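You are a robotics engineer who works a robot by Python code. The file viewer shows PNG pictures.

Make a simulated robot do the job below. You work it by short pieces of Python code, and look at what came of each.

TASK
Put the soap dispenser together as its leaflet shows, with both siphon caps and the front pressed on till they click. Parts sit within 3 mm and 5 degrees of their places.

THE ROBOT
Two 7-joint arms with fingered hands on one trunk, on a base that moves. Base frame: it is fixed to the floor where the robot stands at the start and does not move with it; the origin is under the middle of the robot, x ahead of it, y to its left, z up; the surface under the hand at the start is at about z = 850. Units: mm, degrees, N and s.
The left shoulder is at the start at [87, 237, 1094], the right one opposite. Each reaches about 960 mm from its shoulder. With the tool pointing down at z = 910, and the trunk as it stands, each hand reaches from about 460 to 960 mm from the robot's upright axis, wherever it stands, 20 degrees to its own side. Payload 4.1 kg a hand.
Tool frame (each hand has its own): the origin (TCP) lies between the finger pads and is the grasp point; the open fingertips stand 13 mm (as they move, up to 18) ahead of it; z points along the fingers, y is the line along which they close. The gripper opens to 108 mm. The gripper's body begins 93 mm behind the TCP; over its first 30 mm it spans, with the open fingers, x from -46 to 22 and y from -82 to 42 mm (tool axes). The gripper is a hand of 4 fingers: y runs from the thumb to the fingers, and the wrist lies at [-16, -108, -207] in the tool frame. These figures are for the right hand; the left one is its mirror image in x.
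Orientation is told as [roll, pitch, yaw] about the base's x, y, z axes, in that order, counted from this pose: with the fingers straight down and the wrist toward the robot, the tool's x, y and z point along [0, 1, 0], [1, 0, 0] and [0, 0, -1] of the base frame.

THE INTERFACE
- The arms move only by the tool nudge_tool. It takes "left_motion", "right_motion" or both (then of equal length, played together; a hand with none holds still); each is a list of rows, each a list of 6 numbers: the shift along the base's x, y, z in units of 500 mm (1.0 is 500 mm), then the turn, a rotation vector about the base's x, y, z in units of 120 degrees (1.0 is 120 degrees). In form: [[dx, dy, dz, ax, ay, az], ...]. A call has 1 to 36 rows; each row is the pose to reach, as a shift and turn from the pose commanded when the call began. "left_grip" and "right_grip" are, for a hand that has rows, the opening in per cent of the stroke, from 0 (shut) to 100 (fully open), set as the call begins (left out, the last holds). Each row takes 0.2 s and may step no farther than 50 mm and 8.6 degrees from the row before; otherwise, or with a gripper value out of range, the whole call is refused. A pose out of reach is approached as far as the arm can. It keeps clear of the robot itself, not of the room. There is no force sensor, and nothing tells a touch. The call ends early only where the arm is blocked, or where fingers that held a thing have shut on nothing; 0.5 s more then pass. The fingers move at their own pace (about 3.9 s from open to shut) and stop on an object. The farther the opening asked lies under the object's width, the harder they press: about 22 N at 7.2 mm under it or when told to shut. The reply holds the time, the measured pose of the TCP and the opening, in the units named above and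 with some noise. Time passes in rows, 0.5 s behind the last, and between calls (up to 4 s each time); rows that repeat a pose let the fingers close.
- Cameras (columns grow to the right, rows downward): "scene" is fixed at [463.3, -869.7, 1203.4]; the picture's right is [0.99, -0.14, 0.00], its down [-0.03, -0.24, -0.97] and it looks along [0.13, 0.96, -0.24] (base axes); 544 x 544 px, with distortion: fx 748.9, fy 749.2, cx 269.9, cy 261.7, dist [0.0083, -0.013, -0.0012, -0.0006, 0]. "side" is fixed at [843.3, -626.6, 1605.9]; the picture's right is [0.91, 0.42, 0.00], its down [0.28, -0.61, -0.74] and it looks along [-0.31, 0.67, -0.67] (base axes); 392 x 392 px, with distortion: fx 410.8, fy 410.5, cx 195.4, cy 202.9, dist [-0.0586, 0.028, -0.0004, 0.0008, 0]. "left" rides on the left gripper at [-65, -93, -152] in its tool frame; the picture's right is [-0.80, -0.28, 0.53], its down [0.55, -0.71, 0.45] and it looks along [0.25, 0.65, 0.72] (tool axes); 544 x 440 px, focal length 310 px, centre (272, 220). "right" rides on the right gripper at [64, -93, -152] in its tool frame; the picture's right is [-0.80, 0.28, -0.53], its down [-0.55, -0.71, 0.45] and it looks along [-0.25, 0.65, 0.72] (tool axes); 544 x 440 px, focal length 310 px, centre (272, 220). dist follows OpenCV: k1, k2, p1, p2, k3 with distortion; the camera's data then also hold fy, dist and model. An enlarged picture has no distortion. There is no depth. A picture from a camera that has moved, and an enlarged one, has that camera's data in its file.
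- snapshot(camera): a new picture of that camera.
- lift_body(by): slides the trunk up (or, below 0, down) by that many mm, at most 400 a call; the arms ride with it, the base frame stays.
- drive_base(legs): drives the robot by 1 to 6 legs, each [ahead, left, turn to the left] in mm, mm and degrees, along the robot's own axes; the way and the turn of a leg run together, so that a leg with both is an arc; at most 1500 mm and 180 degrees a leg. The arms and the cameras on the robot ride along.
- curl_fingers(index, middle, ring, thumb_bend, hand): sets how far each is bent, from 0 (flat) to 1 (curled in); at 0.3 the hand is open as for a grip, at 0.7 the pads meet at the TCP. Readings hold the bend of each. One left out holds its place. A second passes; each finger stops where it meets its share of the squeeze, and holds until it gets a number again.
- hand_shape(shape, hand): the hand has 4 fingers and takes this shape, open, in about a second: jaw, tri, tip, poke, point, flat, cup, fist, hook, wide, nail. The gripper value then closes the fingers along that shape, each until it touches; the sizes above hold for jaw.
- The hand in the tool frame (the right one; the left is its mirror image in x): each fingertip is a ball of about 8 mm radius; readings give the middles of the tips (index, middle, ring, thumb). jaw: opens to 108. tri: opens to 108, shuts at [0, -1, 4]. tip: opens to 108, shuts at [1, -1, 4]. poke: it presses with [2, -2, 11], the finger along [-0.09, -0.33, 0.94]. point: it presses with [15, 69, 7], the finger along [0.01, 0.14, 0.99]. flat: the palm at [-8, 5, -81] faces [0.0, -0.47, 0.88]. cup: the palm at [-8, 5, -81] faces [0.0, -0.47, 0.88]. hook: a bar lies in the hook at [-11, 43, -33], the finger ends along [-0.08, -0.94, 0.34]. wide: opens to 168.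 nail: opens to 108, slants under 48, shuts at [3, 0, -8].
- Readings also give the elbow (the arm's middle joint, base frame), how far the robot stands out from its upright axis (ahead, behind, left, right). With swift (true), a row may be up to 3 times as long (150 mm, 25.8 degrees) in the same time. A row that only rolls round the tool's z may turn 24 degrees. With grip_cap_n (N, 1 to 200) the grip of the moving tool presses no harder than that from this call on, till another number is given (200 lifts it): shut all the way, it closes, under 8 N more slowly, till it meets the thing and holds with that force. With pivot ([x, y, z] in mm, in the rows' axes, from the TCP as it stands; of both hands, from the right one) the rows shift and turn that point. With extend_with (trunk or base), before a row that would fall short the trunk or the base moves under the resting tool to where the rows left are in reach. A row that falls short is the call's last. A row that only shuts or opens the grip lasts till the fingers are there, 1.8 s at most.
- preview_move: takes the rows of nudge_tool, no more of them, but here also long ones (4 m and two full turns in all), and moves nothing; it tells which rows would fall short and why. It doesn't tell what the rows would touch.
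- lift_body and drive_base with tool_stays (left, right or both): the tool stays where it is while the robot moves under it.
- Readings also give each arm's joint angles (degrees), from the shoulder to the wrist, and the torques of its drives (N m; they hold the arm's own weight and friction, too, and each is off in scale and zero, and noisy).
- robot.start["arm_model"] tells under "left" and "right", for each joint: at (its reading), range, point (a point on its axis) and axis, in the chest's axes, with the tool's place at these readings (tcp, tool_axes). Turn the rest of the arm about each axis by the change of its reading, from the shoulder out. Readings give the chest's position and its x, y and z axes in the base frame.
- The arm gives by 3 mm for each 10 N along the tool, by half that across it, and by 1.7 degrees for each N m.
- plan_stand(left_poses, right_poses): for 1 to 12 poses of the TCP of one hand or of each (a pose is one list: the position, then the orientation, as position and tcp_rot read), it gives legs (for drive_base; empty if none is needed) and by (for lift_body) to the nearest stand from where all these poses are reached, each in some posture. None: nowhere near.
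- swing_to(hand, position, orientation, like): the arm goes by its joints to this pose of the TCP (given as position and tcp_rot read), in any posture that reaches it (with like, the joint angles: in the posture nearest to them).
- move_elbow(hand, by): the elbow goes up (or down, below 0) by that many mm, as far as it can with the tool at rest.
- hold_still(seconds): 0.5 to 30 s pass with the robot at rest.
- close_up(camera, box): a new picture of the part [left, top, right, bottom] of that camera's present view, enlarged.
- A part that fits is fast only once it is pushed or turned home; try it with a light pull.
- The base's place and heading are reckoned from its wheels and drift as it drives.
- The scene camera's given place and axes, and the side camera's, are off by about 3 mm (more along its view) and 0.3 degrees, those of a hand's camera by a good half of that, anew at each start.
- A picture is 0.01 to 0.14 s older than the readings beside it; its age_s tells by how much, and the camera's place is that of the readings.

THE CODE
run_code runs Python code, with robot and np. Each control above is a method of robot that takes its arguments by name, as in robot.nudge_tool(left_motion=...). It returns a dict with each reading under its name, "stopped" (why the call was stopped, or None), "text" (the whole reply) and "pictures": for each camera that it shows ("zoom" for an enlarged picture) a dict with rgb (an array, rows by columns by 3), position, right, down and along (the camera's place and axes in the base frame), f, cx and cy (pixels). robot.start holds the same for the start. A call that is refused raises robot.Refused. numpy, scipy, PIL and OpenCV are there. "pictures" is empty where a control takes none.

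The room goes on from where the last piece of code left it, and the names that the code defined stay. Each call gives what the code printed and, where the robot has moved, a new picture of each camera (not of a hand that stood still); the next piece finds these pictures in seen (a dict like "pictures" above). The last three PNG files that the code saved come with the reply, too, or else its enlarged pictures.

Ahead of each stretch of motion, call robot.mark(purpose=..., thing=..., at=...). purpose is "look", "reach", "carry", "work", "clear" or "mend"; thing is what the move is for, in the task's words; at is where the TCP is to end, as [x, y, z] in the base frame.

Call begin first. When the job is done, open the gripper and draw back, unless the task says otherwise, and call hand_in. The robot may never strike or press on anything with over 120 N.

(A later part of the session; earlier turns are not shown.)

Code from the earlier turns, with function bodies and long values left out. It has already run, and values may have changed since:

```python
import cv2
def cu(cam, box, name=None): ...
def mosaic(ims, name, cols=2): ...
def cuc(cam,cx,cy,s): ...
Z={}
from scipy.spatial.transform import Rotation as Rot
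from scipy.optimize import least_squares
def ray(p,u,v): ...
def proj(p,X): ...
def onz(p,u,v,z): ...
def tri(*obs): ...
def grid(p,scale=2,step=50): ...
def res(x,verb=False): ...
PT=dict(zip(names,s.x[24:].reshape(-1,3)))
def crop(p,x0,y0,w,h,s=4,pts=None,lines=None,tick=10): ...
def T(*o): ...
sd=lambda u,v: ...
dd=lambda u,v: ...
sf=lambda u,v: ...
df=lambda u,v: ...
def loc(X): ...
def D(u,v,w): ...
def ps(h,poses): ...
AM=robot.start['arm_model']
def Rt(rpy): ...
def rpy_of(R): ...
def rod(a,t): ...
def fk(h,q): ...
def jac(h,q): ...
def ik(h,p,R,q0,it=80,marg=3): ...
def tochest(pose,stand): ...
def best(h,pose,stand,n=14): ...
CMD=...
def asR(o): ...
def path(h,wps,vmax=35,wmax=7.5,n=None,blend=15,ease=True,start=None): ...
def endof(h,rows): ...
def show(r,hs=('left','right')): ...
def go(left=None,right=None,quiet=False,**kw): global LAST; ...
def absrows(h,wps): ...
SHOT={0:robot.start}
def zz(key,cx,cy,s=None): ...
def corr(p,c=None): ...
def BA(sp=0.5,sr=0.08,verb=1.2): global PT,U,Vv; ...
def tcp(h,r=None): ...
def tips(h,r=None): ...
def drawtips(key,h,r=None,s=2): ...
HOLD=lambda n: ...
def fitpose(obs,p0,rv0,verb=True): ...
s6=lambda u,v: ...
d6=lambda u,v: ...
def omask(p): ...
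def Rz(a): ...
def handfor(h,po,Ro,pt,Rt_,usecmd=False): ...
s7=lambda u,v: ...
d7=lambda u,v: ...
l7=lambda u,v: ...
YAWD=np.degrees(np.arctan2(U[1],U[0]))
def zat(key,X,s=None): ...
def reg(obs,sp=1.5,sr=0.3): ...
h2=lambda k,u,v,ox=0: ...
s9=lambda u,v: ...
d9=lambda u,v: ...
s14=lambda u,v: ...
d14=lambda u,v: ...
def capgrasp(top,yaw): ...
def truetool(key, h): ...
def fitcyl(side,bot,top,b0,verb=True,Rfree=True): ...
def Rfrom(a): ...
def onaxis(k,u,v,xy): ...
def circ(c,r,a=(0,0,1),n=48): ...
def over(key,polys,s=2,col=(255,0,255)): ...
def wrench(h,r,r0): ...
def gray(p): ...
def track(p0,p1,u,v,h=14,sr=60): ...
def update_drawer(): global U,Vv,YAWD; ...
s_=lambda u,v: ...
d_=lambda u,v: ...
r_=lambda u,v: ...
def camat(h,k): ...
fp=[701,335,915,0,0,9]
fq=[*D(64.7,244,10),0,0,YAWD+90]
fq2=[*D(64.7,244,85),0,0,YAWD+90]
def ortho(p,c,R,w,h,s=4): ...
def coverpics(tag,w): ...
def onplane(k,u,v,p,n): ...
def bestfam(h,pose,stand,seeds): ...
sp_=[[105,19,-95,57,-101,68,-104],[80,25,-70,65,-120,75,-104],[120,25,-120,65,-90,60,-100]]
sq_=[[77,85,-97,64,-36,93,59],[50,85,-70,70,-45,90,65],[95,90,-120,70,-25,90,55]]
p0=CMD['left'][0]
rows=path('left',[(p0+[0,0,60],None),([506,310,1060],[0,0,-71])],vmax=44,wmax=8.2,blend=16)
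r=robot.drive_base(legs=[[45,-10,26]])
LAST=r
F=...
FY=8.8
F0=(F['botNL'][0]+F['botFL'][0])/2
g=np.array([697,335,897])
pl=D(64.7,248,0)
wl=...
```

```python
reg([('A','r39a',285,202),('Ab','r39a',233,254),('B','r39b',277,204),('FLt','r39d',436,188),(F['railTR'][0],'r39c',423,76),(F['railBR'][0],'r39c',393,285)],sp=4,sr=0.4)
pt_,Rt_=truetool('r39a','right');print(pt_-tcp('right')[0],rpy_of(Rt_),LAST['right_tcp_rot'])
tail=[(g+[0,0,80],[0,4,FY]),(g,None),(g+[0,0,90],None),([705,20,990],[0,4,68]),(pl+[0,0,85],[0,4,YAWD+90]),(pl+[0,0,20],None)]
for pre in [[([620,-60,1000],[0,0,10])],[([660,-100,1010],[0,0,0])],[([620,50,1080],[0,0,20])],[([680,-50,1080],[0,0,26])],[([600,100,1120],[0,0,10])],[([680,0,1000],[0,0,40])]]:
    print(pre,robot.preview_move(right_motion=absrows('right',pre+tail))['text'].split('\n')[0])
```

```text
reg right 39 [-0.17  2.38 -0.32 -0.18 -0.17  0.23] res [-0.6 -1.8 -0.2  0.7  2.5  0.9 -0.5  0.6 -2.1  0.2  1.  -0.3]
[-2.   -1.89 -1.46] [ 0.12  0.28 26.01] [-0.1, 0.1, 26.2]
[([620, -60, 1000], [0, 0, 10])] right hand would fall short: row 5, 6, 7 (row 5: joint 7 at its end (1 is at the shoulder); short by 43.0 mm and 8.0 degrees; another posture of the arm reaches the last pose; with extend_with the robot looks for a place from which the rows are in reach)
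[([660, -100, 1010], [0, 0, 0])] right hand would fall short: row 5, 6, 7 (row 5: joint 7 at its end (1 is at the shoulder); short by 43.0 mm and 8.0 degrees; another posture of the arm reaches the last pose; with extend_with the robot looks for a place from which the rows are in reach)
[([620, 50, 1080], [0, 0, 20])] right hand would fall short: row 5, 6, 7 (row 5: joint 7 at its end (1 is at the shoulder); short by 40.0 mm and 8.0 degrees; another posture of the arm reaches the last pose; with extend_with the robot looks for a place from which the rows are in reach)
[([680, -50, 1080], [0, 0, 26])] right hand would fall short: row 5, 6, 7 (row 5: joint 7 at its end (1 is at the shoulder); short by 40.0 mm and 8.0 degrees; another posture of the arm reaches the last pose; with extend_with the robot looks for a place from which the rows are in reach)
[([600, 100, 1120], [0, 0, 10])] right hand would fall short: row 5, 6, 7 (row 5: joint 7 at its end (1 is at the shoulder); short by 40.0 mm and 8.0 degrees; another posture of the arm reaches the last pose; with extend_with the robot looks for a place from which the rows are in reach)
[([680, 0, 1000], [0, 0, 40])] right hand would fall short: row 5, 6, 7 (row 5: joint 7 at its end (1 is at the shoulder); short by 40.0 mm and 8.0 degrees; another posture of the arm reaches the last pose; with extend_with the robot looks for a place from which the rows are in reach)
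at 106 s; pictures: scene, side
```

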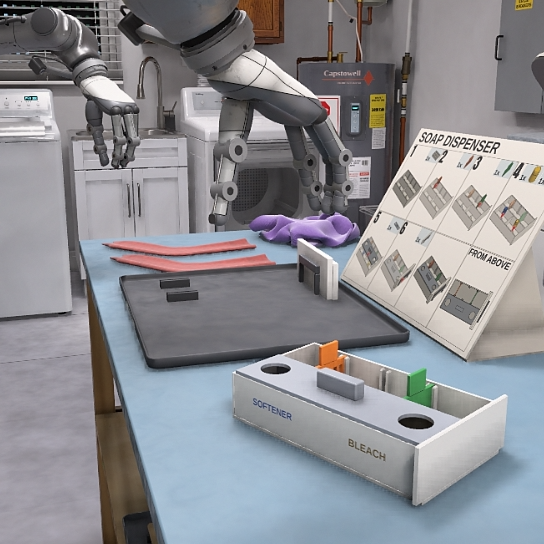

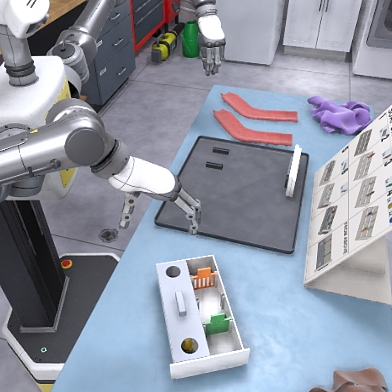

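```python
def chest(r=None):
    r=LAST if r is None else r
    return np.array(r['chest position']),np.array(r['chest axes']).T
def fkw(h,q):
    c,Rc=chest();p,R,P,A=fk(h,q);return c+Rc@p,Rc@R,c+P@Rc.T
def ikw(h,p,o,q0):
    c,Rc=chest();return ik(h,Rc.T@(np.array(p)-c),Rc.T@asR(o),q0)
q0=np.array(LAST['right_joint angles']);print(fkw('right',q0)[0],LAST['right_position'])
def leafdist(X):
    # distance in front of the leaflet's plane
    n=np.array([-np.cos(np.radians(27))*0.983,-np.cos(np.radians(27))*0.183,np.sin(np.radians(27))]);return (X-np.array([832,-17,851]))@n
for tgt in [([690,325,1000],[0,4,FY]),([650,230,1050],[0,4,FY])]:
  for like in [[96,30,-92,68,65,-75,90],[110,35,-105,68,80,-70,85]]:
    q1,ok,_=ikw('right',*tgt,like);print(tgt,ok,q1.round())
    for t in np.linspace(0,1,11):
        p,R,P=fkw('right',q0+(q1-q0)*t);H=p+np.array([[0,70,0],[0,-60,0],[64,-93,-152],[-51,70,-50],[25,70,-50]])@R.T
        print('  ',round(t,1),p.round(),'wrist',P[5].round(),'elbow',P[3].round(),'leaf',leafdist(H).min().round(),'zmin',H[:,2].min().round())
```

```text
[ 557.32 -176.03 1084.35] [561.4, -173.5, 1081.8]
([690, 325, 1000], [0, 4, 8.8]) True [103.  33. -85.  89.  74. -85.  96.]
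   0.0 [ 557. -176. 1084.] wrist [ 467. -238. 1291.] elbow [ 281. -513. 1269.] leaf 312.0 zmin 1084.0
   0.1 [ 562.  -55. 1146.] wrist [ 503. -222. 1299.] elbow [ 342. -508. 1248.] leaf 310.0 zmin 1142.0
   0.2 [ 582.   23. 1241.] wrist [ 542. -199. 1306.] elbow [ 401. -491. 1229.] leaf 313.0 zmin 1178.0
   0.3 [ 635.   62. 1327.] wrist [ 582. -166. 1309.] elbow [ 456. -461. 1214.] leaf 295.0 zmin 1228.0
   0.4 [ 712.   85. 1368.] wrist [ 618. -121. 1309.] elbow [ 504. -420. 1204.] leaf 265.0 zmin 1281.0
   0.5 [ 789.  115. 1354.] wrist [ 648.  -66. 1304.] elbow [ 545. -370. 1198.] leaf 233.0 zmin 1267.0
   0.6 [ 838.  160. 1294.] wrist [ 667.    0. 1296.] elbow [ 576. -311. 1197.] leaf 162.0 zmin 1219.0
   0.7 [ 846.  215. 1213.] wrist [ 673.   73. 1283.] elbow [ 595. -248. 1199.] leaf 114.0 zmin 1191.0
   0.8 [ 815.  267. 1130.] wrist [ 664.  150. 1265.] elbow [ 602. -181. 1203.] leaf 71.0 zmin 1106.0
   0.9 [ 758.  306. 1057.] wrist [ 639.  225. 1242.] elbow [ 597. -114. 1209.] leaf 55.0 zmin 1046.0
   1.0 [ 690.  325. 1000.] wrist [ 600.  295. 1214.] elbow [ 579.  -48. 1215.] leaf 72.0 zmin 995.0
([690, 325, 1000], [0, 4, 8.8]) True [ 113.   33. -100.   90.   83.  -72.   99.]
   0.0 [ 557. -176. 1084.] wrist [ 467. -238. 1291.] elbow [ 281. -513. 1269.] leaf 312.0 zmin 1084.0
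   0.1 [ 558.  -57. 1142.] wrist [ 505. -224. 1298.] elbow [ 342. -509. 1246.] leaf 311.0 zmin 1136.0
   0.2 [ 578.   21. 1233.] wrist [ 546. -200. 1304.] elbow [ 401. -491. 1228.] leaf 315.0 zmin 1166.0
   0.3 [ 631.   66. 1311.] wrist [ 587. -164. 1306.] elbow [ 456. -460. 1217.] leaf 292.0 zmin 1212.0
   0.4 [ 706.  100. 1345.] wrist [ 623. -116. 1305.] elbow [ 504. -417. 1212.] leaf 265.0 zmin 1256.0
   0.5 [ 776.  141. 1325.] wrist [ 652.  -56. 1300.] elbow [ 544. -364. 1213.] leaf 236.0 zmin 1253.0
   0.6 [ 817.  193. 1266.] wrist [ 669.   14. 1291.] elbow [ 572. -304. 1220.] leaf 156.0 zmin 1209.0
   0.7 [ 819.  247. 1189.] wrist [ 671.   88. 1278.] elbow [ 587. -239. 1232.] leaf 118.0 zmin 1169.0
   0.8 [ 789.  290. 1113.] wrist [ 660.  163. 1261.] elbow [ 589. -172. 1246.] leaf 84.0 zmin 1093.0
   0.9 [ 742.  317. 1049.] wrist [ 635.  233. 1239.] elbow [ 578. -105. 1260.] leaf 64.0 zmin 1041.0
   1.0 [ 690.  325. 1000.] wrist [ 600.  295. 1214.] elbow [ 553.  -41. 1274.] leaf 72.0 zmin 995.0
([650, 230, 1050], [0, 4, 8.8]) True [105.  48. -81. 110.  78. -90. 101.]
   0.0 [ 557. -176. 1084.] wrist [ 467. -238. 1291.] elbow [ 281. -513. 1269.] leaf 312.0 zmin 1084.0
   0.1 [ 548.  -54. 1146.] wrist [ 490. -221. 1299.] elbow [ 332. -510. 1250.] leaf 322.0 zmin 1142.0
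   0.2 [ 552.   22. 1243.] wrist [ 515. -200. 1308.] elbow [ 382. -498. 1234.] leaf 340.0 zmin 1181.0
   0.3 [ 590.   55. 1334.] wrist [ 541. -173. 1315.] elbow [ 430. -476. 1223.] leaf 338.0 zmin 1235.0
   0.4 [ 655.   69. 1382.] wrist [ 567. -139. 1320.] elbow [ 474. -445. 1216.] leaf 324.0 zmin 1295.0
   0.5 [ 724.   88. 1375.] wrist [ 589.  -95. 1322.] elbow [ 513. -407. 1214.] leaf 306.0 zmin 1285.0
   0.6 [ 770.  122. 1323.] wrist [ 605.  -43. 1320.] elbow [ 545. -361. 1216.] leaf 237.0 zmin 1244.0
   0.7 [ 779.  164. 1248.] wrist [ 611.   15. 1314.] elbow [ 568. -311. 1222.] leaf 194.0 zmin 1224.0
   0.8 [ 753.  203. 1170.] wrist [ 606.   77. 1303.] elbow [ 583. -257. 1231.] leaf 155.0 zmin 1145.0
   0.9 [ 705.  226. 1102.] wrist [ 589.  140. 1286.] elbow [ 589. -200. 1243.] leaf 135.0 zmin 1091.0
   1.0 [ 650.  230. 1050.] wrist [ 560.  200. 1264.] elbow [ 585. -143. 1255.] leaf 145.0 zmin 1045.0
([650, 230, 1050], [0, 4, 8.8]) True [119.  48. -99. 111.  85. -76. 103.]
   0.0 [ 557. -176. 1084.] wrist [ 467. -238. 1291.] elbow [ 281. -513. 1269.] leaf 312.0 zmin 1084.0
   0.1 [ 544.  -58. 1141.] wrist [ 491. -223. 1298.] elbow [ 332. -511. 1248.] leaf 323.0 zmin 1136.0
   0.2 [ 548.   18. 1233.] wrist [ 518. -202. 1306.] elbow [ 382. -499. 1233.] leaf 341.0 zmin 1168.0
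   0.3 [ 585.   58. 1317.] wrist [ 546. -173. 1313.] elbow [ 430. -475. 1225.] leaf 335.0 zmin 1218.0
   0.4 [ 647.   83. 1359.] wrist [ 572. -135. 1317.] elbow [ 473. -443. 1223.] leaf 325.0 zmin 1271.0
   0.5 [ 709.  114. 1350.] wrist [ 593.  -87. 1320.] elbow [ 510. -402. 1229.] leaf 311.0 zmin 1274.0
   0.6 [ 747.  155. 1299.] wrist [ 607.  -31. 1318.] elbow [ 539. -355. 1240.] leaf 235.0 zmin 1237.0
   0.7 [ 752.  196. 1229.] wrist [ 610.   29. 1312.] elbow [ 558. -304. 1257.] leaf 201.0 zmin 1208.0
   0.8 [ 728.  227. 1158.] wrist [ 602.   91. 1301.] elbow [ 566. -249. 1278.] leaf 171.0 zmin 1136.0
   0.9 [ 690.  239. 1096.] wrist [ 585.  149. 1285.] elbow [ 563. -194. 1300.] leaf 144.0 zmin 1087.0
   1.0 [ 650.  230. 1050.] wrist [ 560.  200. 1264.] elbow [ 549. -139. 1324.] leaf 145.0 zmin 1045.0
at 106 s; pictures: none, as the robot has not moved
```

```python
robot.mark(purpose='reach',thing='front',at=[699,337,898])
r=robot.hand_shape(shape='tri',hand='right')
q1,ok,_=ikw('right',[635,215,1060],[0,4,FY],[110,45,-95,100,82,-78,100]);print(ok,q1)
try:
    r=robot.swing_to(hand='right',position=[635,215,1060],orientation=[0,4,FY],like=[float(x) for x in q1]);LAST=r
    CMD['right']=(np.array([635.,215,1060]),Rt([0,4,FY]));show(r,['right'])
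    print(robot.preview_move(right_motion=absrows('right',tail))['text'])
except robot.Refused as ex: print('refused',ex)
```

```text
True [115.72  51.19 -92.43 114.38  84.27 -81.67 104.25]
t 111.8 stopped None base [49.1, -0.4, 26.3] chest [50.3, 3.4, 1085.5]
right [634.7, 216.3, 1059.1] [-0.1, 4.1, 9.1] cmd [ 635.  215. 1060.] [-0.   4.   8.8] open 105.2 tri
   tips [[10.3, 61.1, 4.3], [-9.8, 61.5, 4.5], [-27.2, -8.4, -58.4], [-6.2, -61.1, 1.7]] bend [0.3, 0.3, 0.95, 0.31]
   q [114.3, 51.8, -89.8, 115.5, 83.9, -83.7, 104.4] tau [19.96, 7.07, 8.99, -2.93, -1.98, 0.03, 0.01] elbow [567.4, -160.0, 1304.7]
every row is in reach
right fingertips at the last pose, as now bent (base frame): [[679.0, -258.0, 915.0], [695.0, -245.0, 914.0], [748.0, -287.0, 982.0], [766.0, -344.0, 925.0]]
at 112 s; pictures: scene, right, side
```

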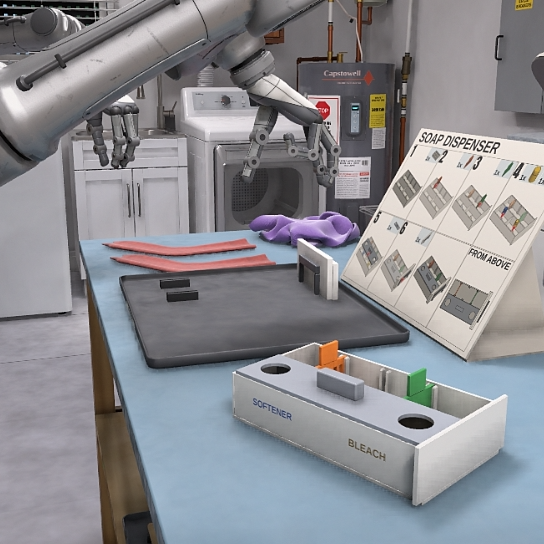

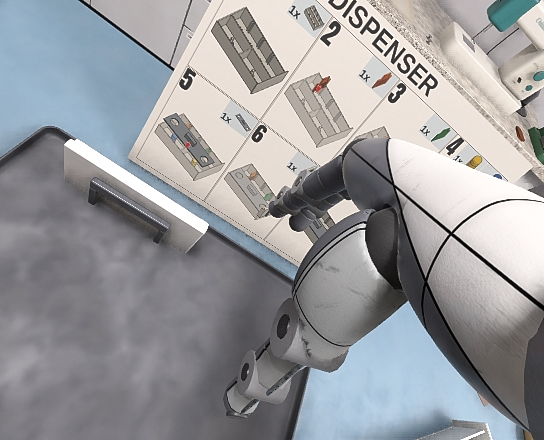

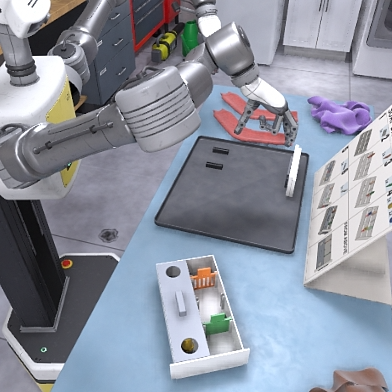

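```python
SH=40;SHOT[40]=LAST
zz('r40a',95,170);zz('r40b',180,225)
from scipy.ndimage import map_coordinates
FD=dict(T=10.,L=78.5,H=69.,D=8.6,HR=59.3,r=1.3)
def fedges(d):
    T_,L,H,D_,HR,r=[d[k] for k in ['T','L','H','D','HR','r']];E={}
    E['topF']=((-T_+r,-L+4,H-r),(-T_+r,L-4,H-r),r);E['topB']=((-r,-L+4,H-r),(-r,L-4,H-r),r)
    E['botF']=((-T_+r,-L+4,r),(-T_+r,L-4,r),r);E['ledge']=((D_,-L+4,HR),(D_,L-4,HR),0)
    for s,n in [(-1,'N'),(1,'P')]:
        E['vF'+n]=((-T_+r,s*(L-r),4),(-T_+r,s*(L-r),H-4),r)
        E['vB'+n]=((-r,s*(L-r),HR+3),(-r,s*(L-r),H-2),r)
        E['vR'+n]=((D_,s*L,3),(D_,s*L,HR-2),0)
        E['tE'+n]=((-T_+2,s*(L-r),H-r),(-2,s*(L-r),H-r),r)
        E['bE'+n]=((-T_+2,s*(L-r),r),(-2,s*(L-r),r),r)
        E['bR'+n]=((1.5,s*L,0),(D_-1,s*L,0),0)
        E['tR'+n]=((3,s*L,HR),(D_-1,s*L,HR),0)
    return E
FCEN=np.array([-2,0,33.])
def edge_pred(p,po,Ro,ed,ts,cen):
    a,b,r=ed;A=po+(np.array(a)+np.outer(ts,np.subtract(b,a)))@Ro.T
    q=proj(p,A);qa,qb=proj(p,[po+Ro@a,po+Ro@b]);t=(qb-qa)/np.linalg.norm(qb-qa);n=np.array([-t[1],t[0]])
    if n@(qa-proj(p,po+Ro@cen)[0])<0:n=-n
    if r:
        w=np.cross(A-p['position'],Ro@np.subtract(b,a));w/=np.linalg.norm(w,axis=1)[:,None]
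        if ((proj(p,A+w)-q)@n).mean()<0:w=-w
        q=proj(p,A+r*w)
    return q,n
def find_edge(img,q,n,w):
    s=np.arange(-w-1,w+1.01,0.5);out=[]
    for q_ in q:
        P=q_+np.outer(s,n)
        if P[:,0].min()<1 or P[:,1].min()<1 or P[:,0].max()>img.shape[1]-2 or P[:,1].max()>img.shape[0]-2: out.append(None);continue
        v=np.stack([map_coordinates(img[...,c],[P[:,1],P[:,0]],order=1) for c in range(3)],1)
        g=np.linalg.norm(v[2:]-v[:-2],axis=1);i=np.argmax(g[1:-1])+1
        if g[i]<4: out.append(None);continue
        den=g[i-1]-2*g[i]+g[i+1];f=0 if den>=0 else np.clip((g[i-1]-g[i+1])/(2*den),-1,1)
        out.append(q_+n*(s[i+1]+0.5*f))
    return out
def fitedges(use,po,Ro,d,free=(),ws=(8,5,3,2),efun=None,cen=FCEN,prior=None,verb=True):
    efun=efun or fedges;d=dict(d);P={k:corr(Z[k]) for k in use};IM={k:cv2.GaussianBlur(Z[k]['rgb'].astype(np.float32),(0,0),0.7) for k in use}
    x=np.r_[po,Rot.from_matrix(Ro).as_euler('xyz',degrees=True),[d[k] for k in free]]
    un=lambda x:(x[:3],Rot.from_euler('xyz',x[3:6],degrees=True).as_matrix(),{**d,**dict(zip(free,x[6:]))})
    for w in ws:
        p_,R_,d_=un(x);E=efun(d_);M=[]
        for k,L in use.items():
            for it in L:
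                nm,t0,t1=(it,0,1) if isinstance(it,str) else it
                ln=np.linalg.norm(np.subtract(E[nm][1],E[nm][0]))*(t1-t0);ts=np.linspace(t0,t1,int(np.clip(ln/2.5,4,24)))
                q,n=edge_pred(P[k],p_,R_,E[nm],ts,cen);f=find_edge(IM[k],q,n,w);ok=[i for i,a in enumerate(f) if a is not None]
                if ok: M.append((k,nm,ts[ok],np.array([f[i] for i in ok])))
        def res(x,sp=False):
            p_,R_,d_=un(x);E=efun(d_);r=[]
            for k,nm,ts,f in M:
                q,n=edge_pred(P[k],p_,R_,E[nm],ts,cen);r.append((f-q)@n)
            if sp:return r
            if prior: r.append(prior(x))
            return np.concatenate(r)
        s=least_squares(res,x,loss='soft_l1',f_scale=0.6);x=s.x
    if verb:
        print('fit',x,'sd',np.sqrt(np.diag(np.linalg.pinv(s.jac.T@s.jac))))
        print('; '.join('%s %s %d %.1f/%.1f'%(k,nm,len(r),np.median(r),r.std()) for (k,nm,_,_),r in zip(M,res(x,True))))
    return un(x)
def drawfit(k,po,Ro,d,names=None,s=2,efun=None,cen=FCEN):
    p=corr(Z[k]);im=cv2.resize(p['rgb'],None,fx=s,fy=s,interpolation=cv2.INTER_CUBIC);E=(efun or fedges)(d)
    for it in (names or E):
        nm,t0,t1=(it,0,1) if isinstance(it,str) else it
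        q,n=edge_pred(p,po,Ro,E[nm],np.array([t0,t1]),cen)
        cv2.polylines(im,[np.int32(np.round(((q+.5)*s-.5)*16))],False,(255,0,255),1,cv2.LINE_AA,4)
    return im
fo=F0+Rz(FY)@[9.4,0.8,-0.4];fR=Rz(8.4)
use={'s_front':['topB','vFP','vRN','bRN','bEN','tEP'],'d_front':[('topF',.8,1),'ledge','vRN','bRN','bEN','tEP','tRP','vFN'],'l_f1':['vFP','tEP',('botF',.85,1)],'l_f2':['vFN','tEN',('botF',0,.15)]}
fo,fR,FD=fitedges(use,fo,fR,FD,free=['L','H','D'],prior=lambda x:x[3:5]/0.02)
print(FD)
mosaic([drawfit(k,fo,fR,FD,None,2)[:,200:1000] for k in ['s_front','d_front']],'a',2)
mosaic([drawfit(k,fo,fR,FD,None,1) for k in ['l_f1','l_f2','r40a','r40b']],'b',2)
```

```text
fit [706.33 335.32 856.05   0.05  -0.     8.34  78.25  68.5    8.76] sd [0.06 0.05 0.15 0.06 0.02 0.04 0.04 0.17 0.11]
s_front topB 24 -0.2/0.2; s_front vFP 23 0.6/0.2; s_front vRN 21 -1.0/0.2; s_front bRN 4 1.8/0.1; s_front bEN 4 0.8/0.2; s_front tEP 4 0.8/0.1; d_front topF 11 -0.1/0.1; d_front ledge 24 0.6/0.1; d_front vRN 21 0.4/0.1; d_front bRN 4 0.6/0.1; d_front bEN 4 0.3/0.1; d_front tEP 4 1.2/0.2; d_front tRP 4 -0.0/0.1; d_front vFN 24 0.1/0.1; l_f1 vFP 23 -0.2/0.1; l_f1 tEP 4 0.7/0.0; l_f1 botF 8 -1.1/0.2; l_f2 vFN 24 -0.0/0.1; l_f2 tEN 4 1.2/0.1; l_f2 botF 8 -1.0/0.2
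{'T': 10.0, 'L': np.float64(78.25424221128903), 'H': np.float64(68.4980244143409), 'D': np.float64(8.762232814772513), 'HR': 59.3, 'r': 1.3}
at 112 s; pictures: a.png, b.png
```

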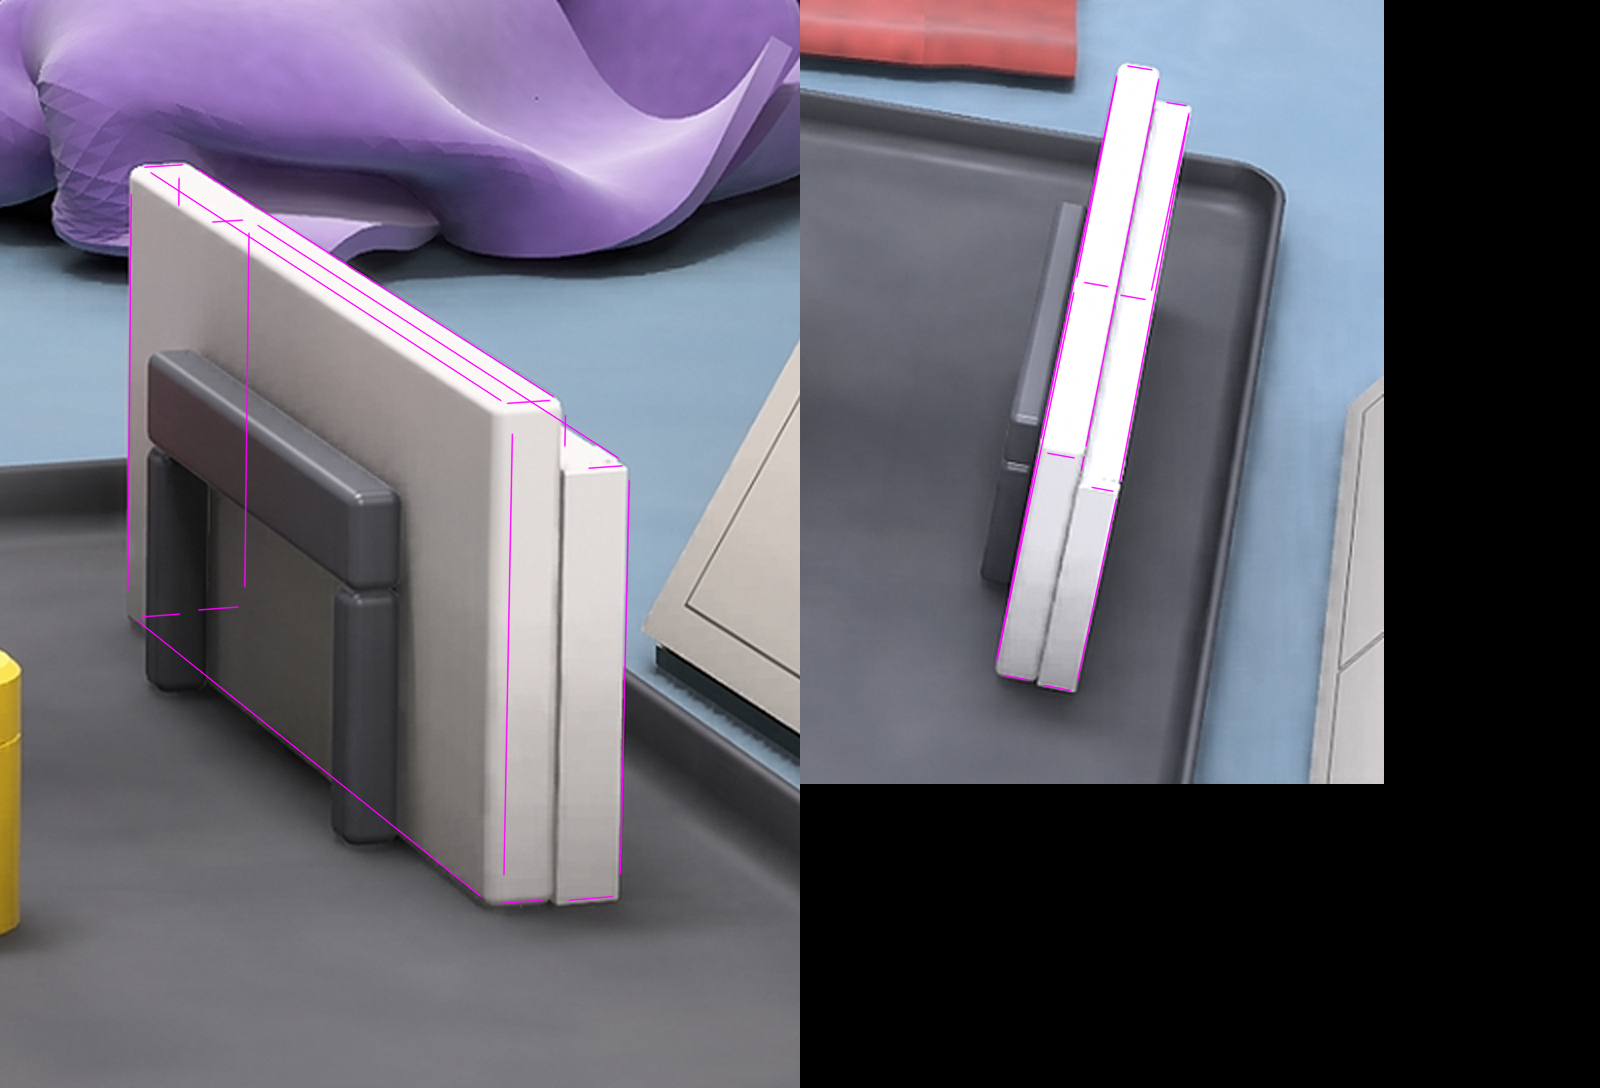

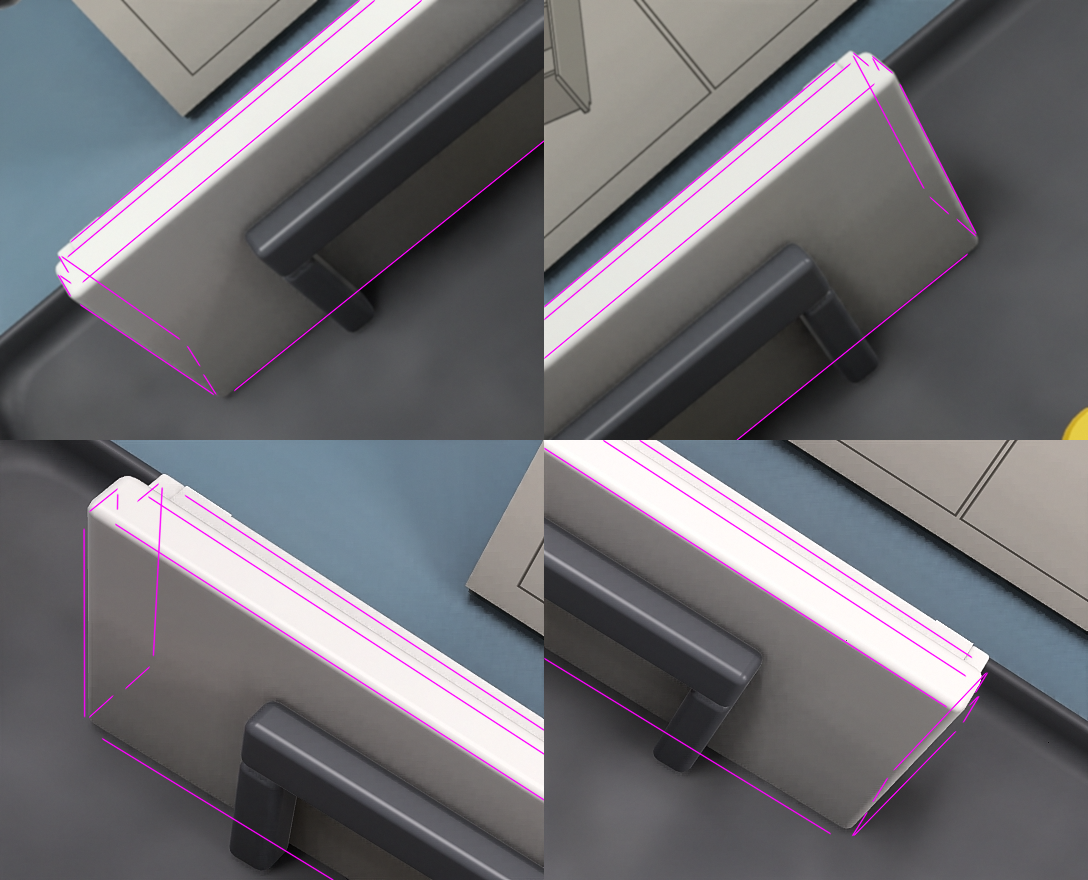

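```python
FO,FR=fo.copy(),fR.copy();FY=8.35
p1,R1=fitpose([((-10,78,68.3),'r40a',88,64),((-10,78,0.3),'r40a',90,280),((8.7,78.2,59.3),'r40a',165,33),((-10,-78,0.3),'r40b',305,390),((8.7,-78.2,59.3),'r40b',446,216)],FO,[0,0,FY])
p1,R1,_=fitedges({'r40a':['vFP','tEP',('ledge',.5,.88),('botF',.85,1)],'r40b':[('ledge',.12,.5),'vRN',('botF',0,.15)]},p1,R1,FD,ws=(4,3,2))
off=p1-FO;print('offset',off)
g=FO+FR@[-8.5,0,0];g[2]=854.6+42.8;g=g+off+[0,-1.0,0];print(g)
rows=path('right',[(g+[0,0,75],[0,4,FY]),(g+[0,0,32],None)],vmax=22,blend=12);print(len(rows))
r=go(right=rows,right_grip=48)
SH=41;SHOT[41]=LAST
X=FO+[0,0,60]
zat('s41a',X,92);zat('d41a',X);zat('r41a',FO+FR@[0,70,35],140);zat('r41b',FO+FR@[0,0,55],140)
mosaic([Z['s41a'],Z['d41a'],drawfit('r41a',FO+off,FR,FD,None,1),Z['r41b']],'a',2)
```

```text
pose [709.03 336.39 855.36  -0.41  -0.04   8.34] res [-1.5  2.3 -0.3 -0.7  2.1 -1.5 -0.5  1.4  0.2 -1.6]
fit [708.4  336.33 855.79   0.01  -0.13   8.64] sd [0.16 0.19 0.4  0.13 0.1  0.07]
r40a vFP 24 -0.1/0.2; r40a tEP 4 2.0/0.2; r40a ledge 18 -0.1/0.1; r40a botF 8 0.0/0.1; r40b ledge 18 0.0/0.1; r40b vRN 4 0.5/1.2; r40b botF 8 -0.1/0.1
offset [ 2.07  1.01 -0.25]
[699.99 334.1  897.15]
12
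t 114.5 stopped None base [49.1, -0.4, 26.3] chest [49.6, 4.8, 1086.0]
right [699.5, 334.4, 928.0] [-0.1, 3.8, 8.5] cmd [699.99 334.1  929.15] [0.   4.   8.35] open 51.9 tri
   tips [[8.4, 33.2, 4.4], [-9.5, 34.0, 3.8], [-26.8, -8.1, -60.1], [-2.9, -33.6, 2.4]] bend [0.51, 0.51, 0.95, 0.51]
   q [103.6, 31.3, -96.6, 89.7, 73.2, -74.3, 102.1] tau [24.63, 9.81, 9.37, -2.58, -1.93, 0.11, 0.18] elbow [578.2, -35.7, 1213.9]
at 115 s; pictures: scene, right, side, a.png
```

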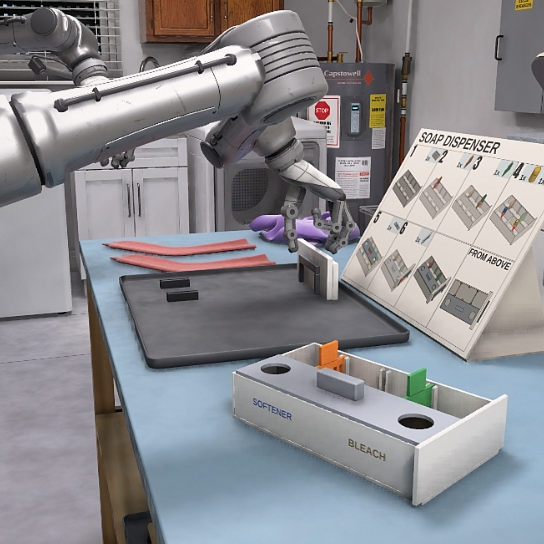

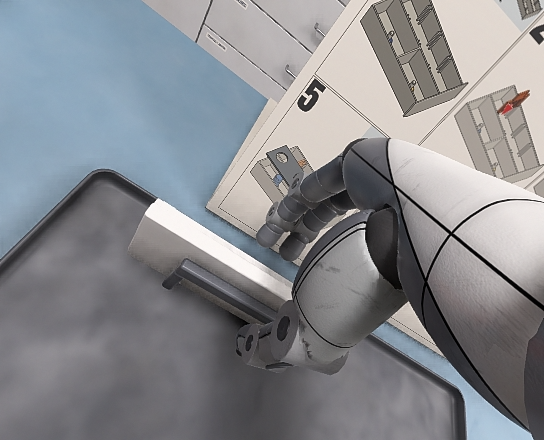

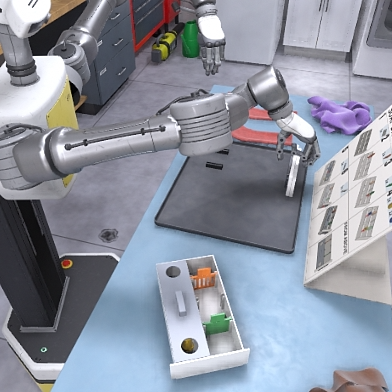

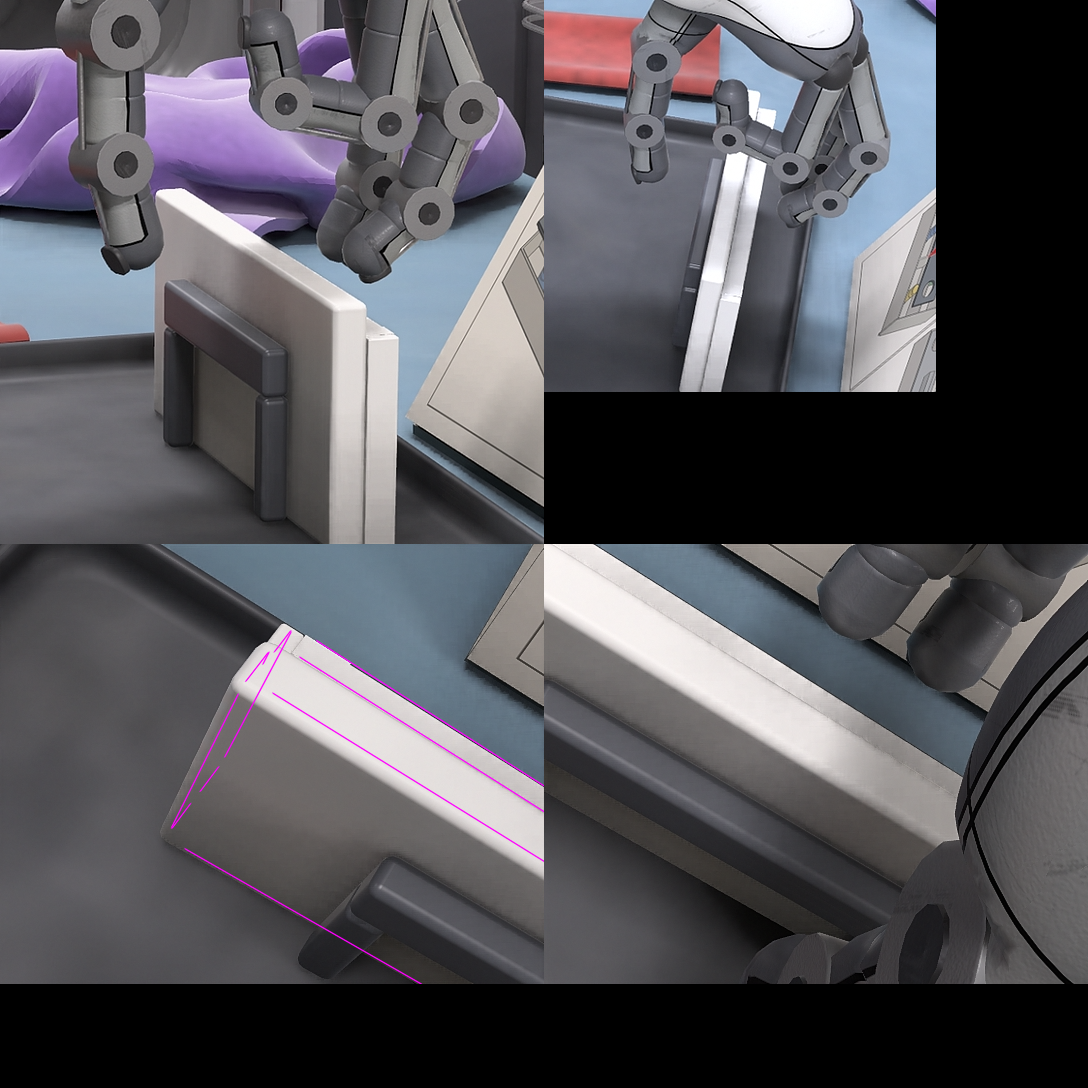

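```python
th=T(('s41a',137,246),('d41a',108,166));mi=T(('s41a',368,256),('d41a',251,211))
print((th[0]-FO)@FR,th[1],(mi[0]-FO)@FR,mi[1]);print((tips('right')-FO)@FR)
print('ring',(T(('s41a',390,122),('d41a',247,168))[0]-FO)@FR,(T(('s41a',286,104),('d41a',185,139))[0]-FO)@FR)
p1,R1=fitpose([((-10,78,68.3),'r41a',232,139),((-10,78,0.3),'r41a',160,294),((8.7,78.2,59.3),'r41a',283,78)],FO,[0,0,FY])
p1,R1,_=fitedges({'r41a':['vFP','tEP',('ledge',.6,.88),('botF',.85,1)],'r41b':[('ledge',.45,.7)]},FO+off+[0,2.5,0],FR,FD,ws=(8,5,3,2),prior=lambda x:(x[3:6]-[0,0,FY])/0.1)
print(p1-FO)
```

```text
[-42.16  -3.72  71.19] [0.41, 0.41] [ 25.68 -10.09  64.88] [0.44, 0.44]
[[ 25.92   8.62  65.34]
 [ 26.81  -9.28  65.93]
 [-10.91 -26.52 132.53]
 [-40.56  -2.86  71.8 ]]
ring [ 18.98 -42.16 110.35] [ -9.76 -36.61 116.09]
pose [710.4  337.91 853.32  -0.48   0.78   9.41] res [-0. -0.  0. -0. -0.  0.]
fit [707.59 337.69 856.6   -0.06   0.01   8.5 ] sd [0.34 0.13 0.64 0.09 0.1  0.13]
r41a vFP 24 -0.0/0.2; r41a tEP 4 0.6/0.0; r41a ledge 10 -0.2/0.1; r41a botF 8 -0.0/0.1; r41b ledge 14 0.1/0.1
[1.26 2.37 0.55]
at 115 s; pictures: none, as the robot has not moved
```

```python
p0=CMD['right'][0]
r=go(right=path('right',[(p0+[-0.2,0.6,-29],None)],vmax=12))
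SHOT['pre']=LAST
r=go(right=HOLD(1),right_grip=0,grip_cap_n=10)
SH=42;SHOT[42]=LAST
X=FO+[0,0,50]
zat('s42a',X,92);zat('d42a',X);zat('r42a',FO+FR@[0,70,35],160);zat('r42b',FO+FR@[0,0,55],140)
mosaic([drawfit('s42a',FO,FR,FD,use['s_front'],2),drawfit('d42a',FO,FR,FD,use['d_front'],3)[50:1138,250:950]],'a',2);mosaic([Z['r42a'],Z['r42b']],'b',2)
```

```text
t 115.8 stopped None base [49.1, -0.4, 26.3] chest [49.6, 4.7, 1086.0]
right [698.9, 334.6, 901.8] [0.0, 3.8, 8.5] cmd [699.79 334.7  900.15] [0.   4.   8.35] open 51.9 tri
   tips [[8.4, 33.2, 4.4], [-9.5, 34.0, 3.8], [-26.8, -8.1, -60.1], [-2.9, -33.6, 2.4]] bend [0.51, 0.51, 0.95, 0.51]
   q [101.2, 30.5, -97.5, 89.8, 70.5, -73.2, 103.7] tau [24.55, 9.08, 8.48, -2.38, -1.93, -0.02, -0.03] elbow [582.3, -32.0, 1195.4]
t 118.3 stopped None base [49.1, -0.4, 26.3] chest [49.5, 4.8, 1086.0]
right [698.6, 334.6, 901.7] [0.0, 3.8, 8.5] cmd [699.79 334.7  900.15] [0.   4.   8.35] open 12.5 tri
   tips [[10.1, 8.9, 4.1], [-10.1, 9.9, 3.8], [-27.0, -7.5, -65.5], [-1.3, -20.2, 3.9]] bend [0.69, 0.68, 0.99, 0.62]
   q [101.2, 30.5, -97.5, 89.8, 70.5, -73.2, 103.7] tau [24.95, 9.63, 8.9, -2.7, -1.85, 0.13, 0.1] elbow [582.3, -32.0, 1195.4]
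at 118 s; pictures: scene, right, side, b.png
```

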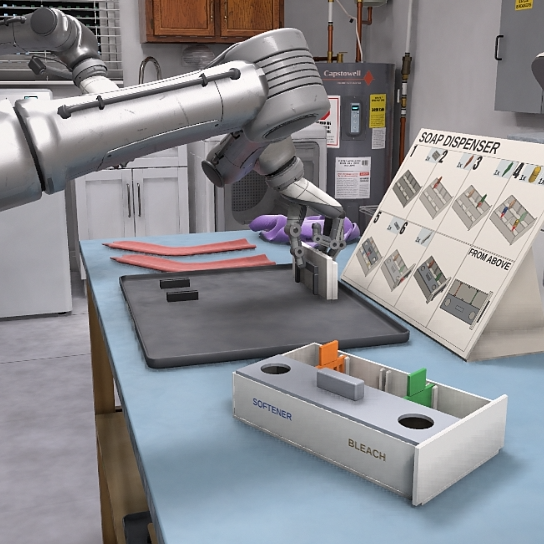

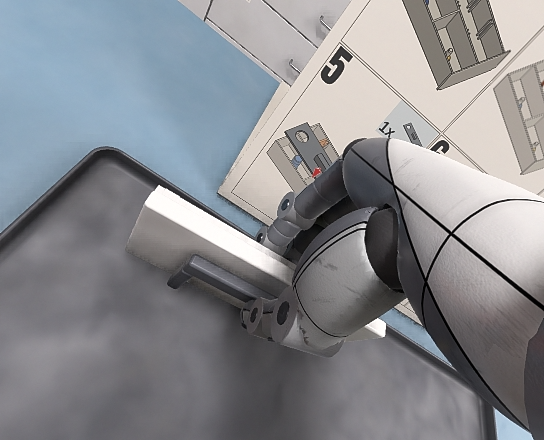

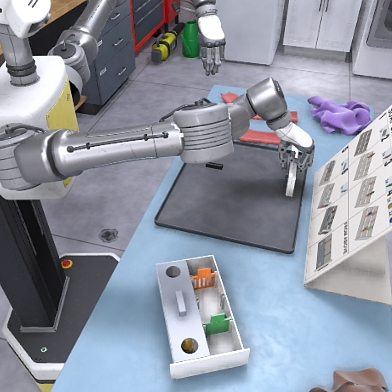

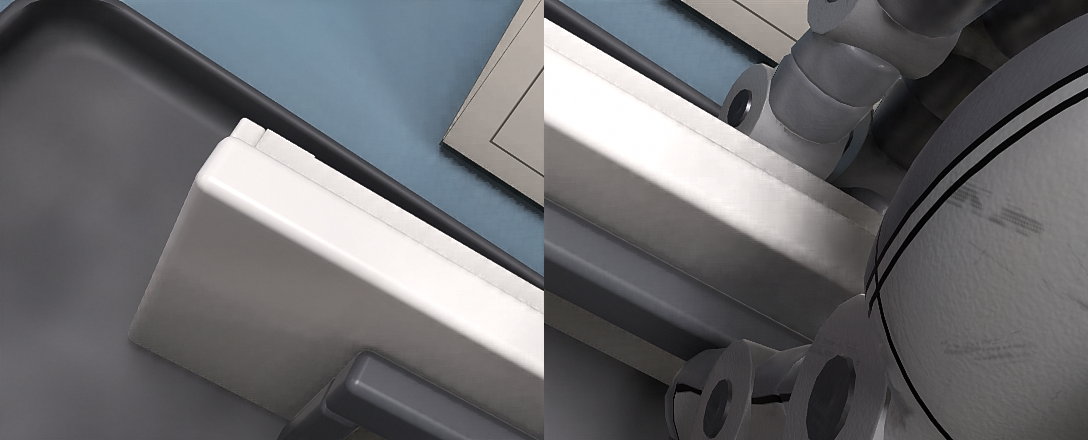

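View /workdir/runs/start0/a.png

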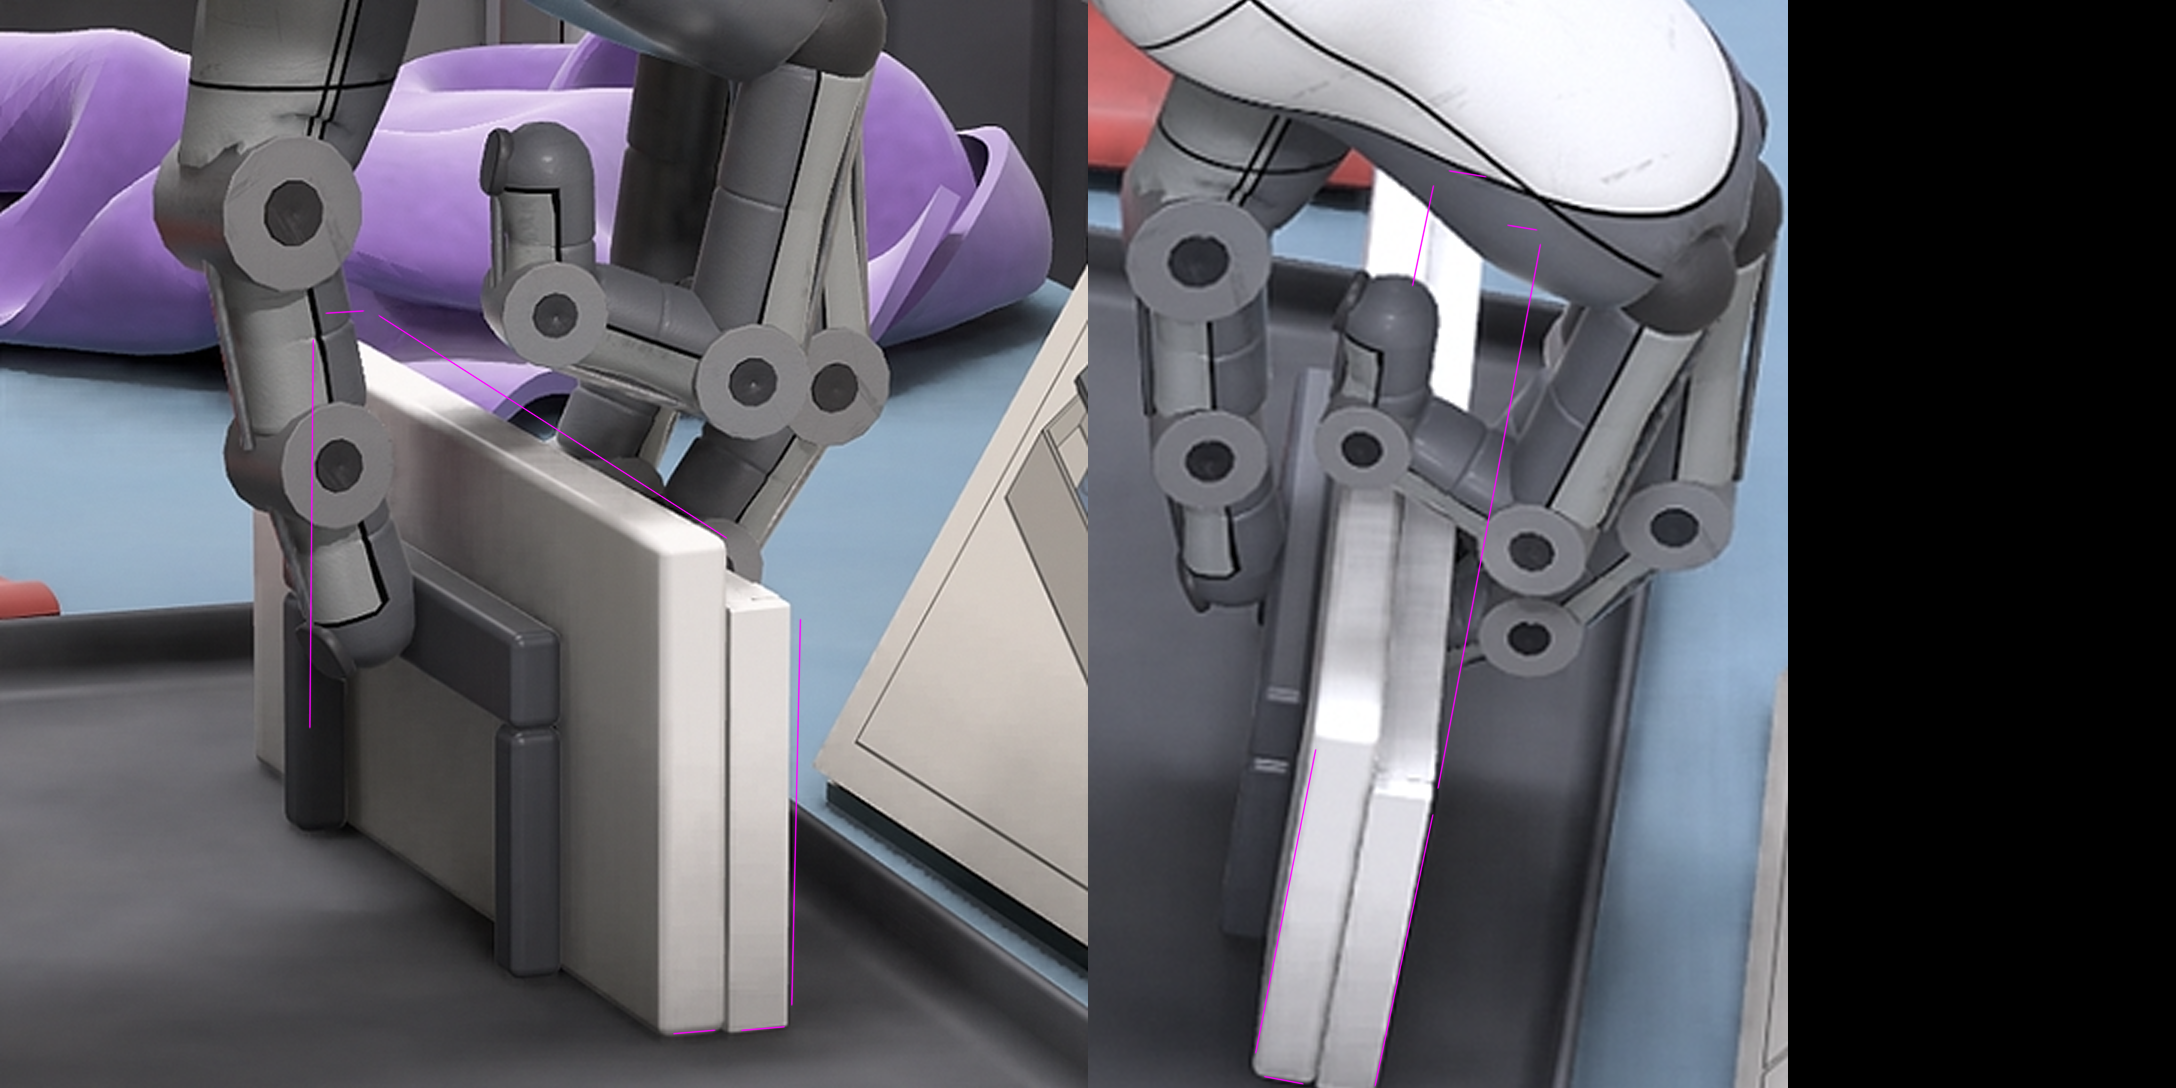

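```python
p0=CMD['right'][0]
robot.mark(purpose='carry',thing='front',at=[float(x) for x in D(64.7,243,25)])
r=go(right=path('right',[(p0+[0,0,30],None)],vmax=10))
SH=43;SHOT[43]=LAST
X=FO+[0,0,72]
zat('s43a',X,92);zat('d43a',X);zat('r43a',FO+FR@[0,70,60],160);zz('r43b',380,330)
mosaic([grid(Z['s43a'])[:,150:950],grid(Z['d43a'],3)[50:1138,250:950]],'a',2);mosaic([Z['r43a'],Z['r43b']],'b',2)
print(wrench('right',LAST,SHOT['pre']))
```

```text
t 119.8 stopped None base [49.1, -0.4, 26.3] chest [49.6, 4.8, 1086.0]
right [699.6, 336.0, 932.1] [0.0, 3.8, 8.5] cmd [699.79 334.7  930.15] [0.   4.   8.35] open 12.5 tri
   tips [[10.1, 8.9, 4.1], [-10.1, 9.9, 3.8], [-26.3, -4.5, -70.5], [-1.3, -20.2, 3.9]] bend [0.68, 0.68, 1.0, 0.61]
   q [103.1, 31.3, -95.6, 89.5, 72.8, -75.0, 101.7] tau [25.21, 9.77, 9.95, -3.87, -1.9, -0.07, 0.01] elbow [577.4, -33.7, 1209.6]
[-0.75 -0.11  1.7 ]
at 120 s; pictures: scene, right, side, a.png, b.png
```

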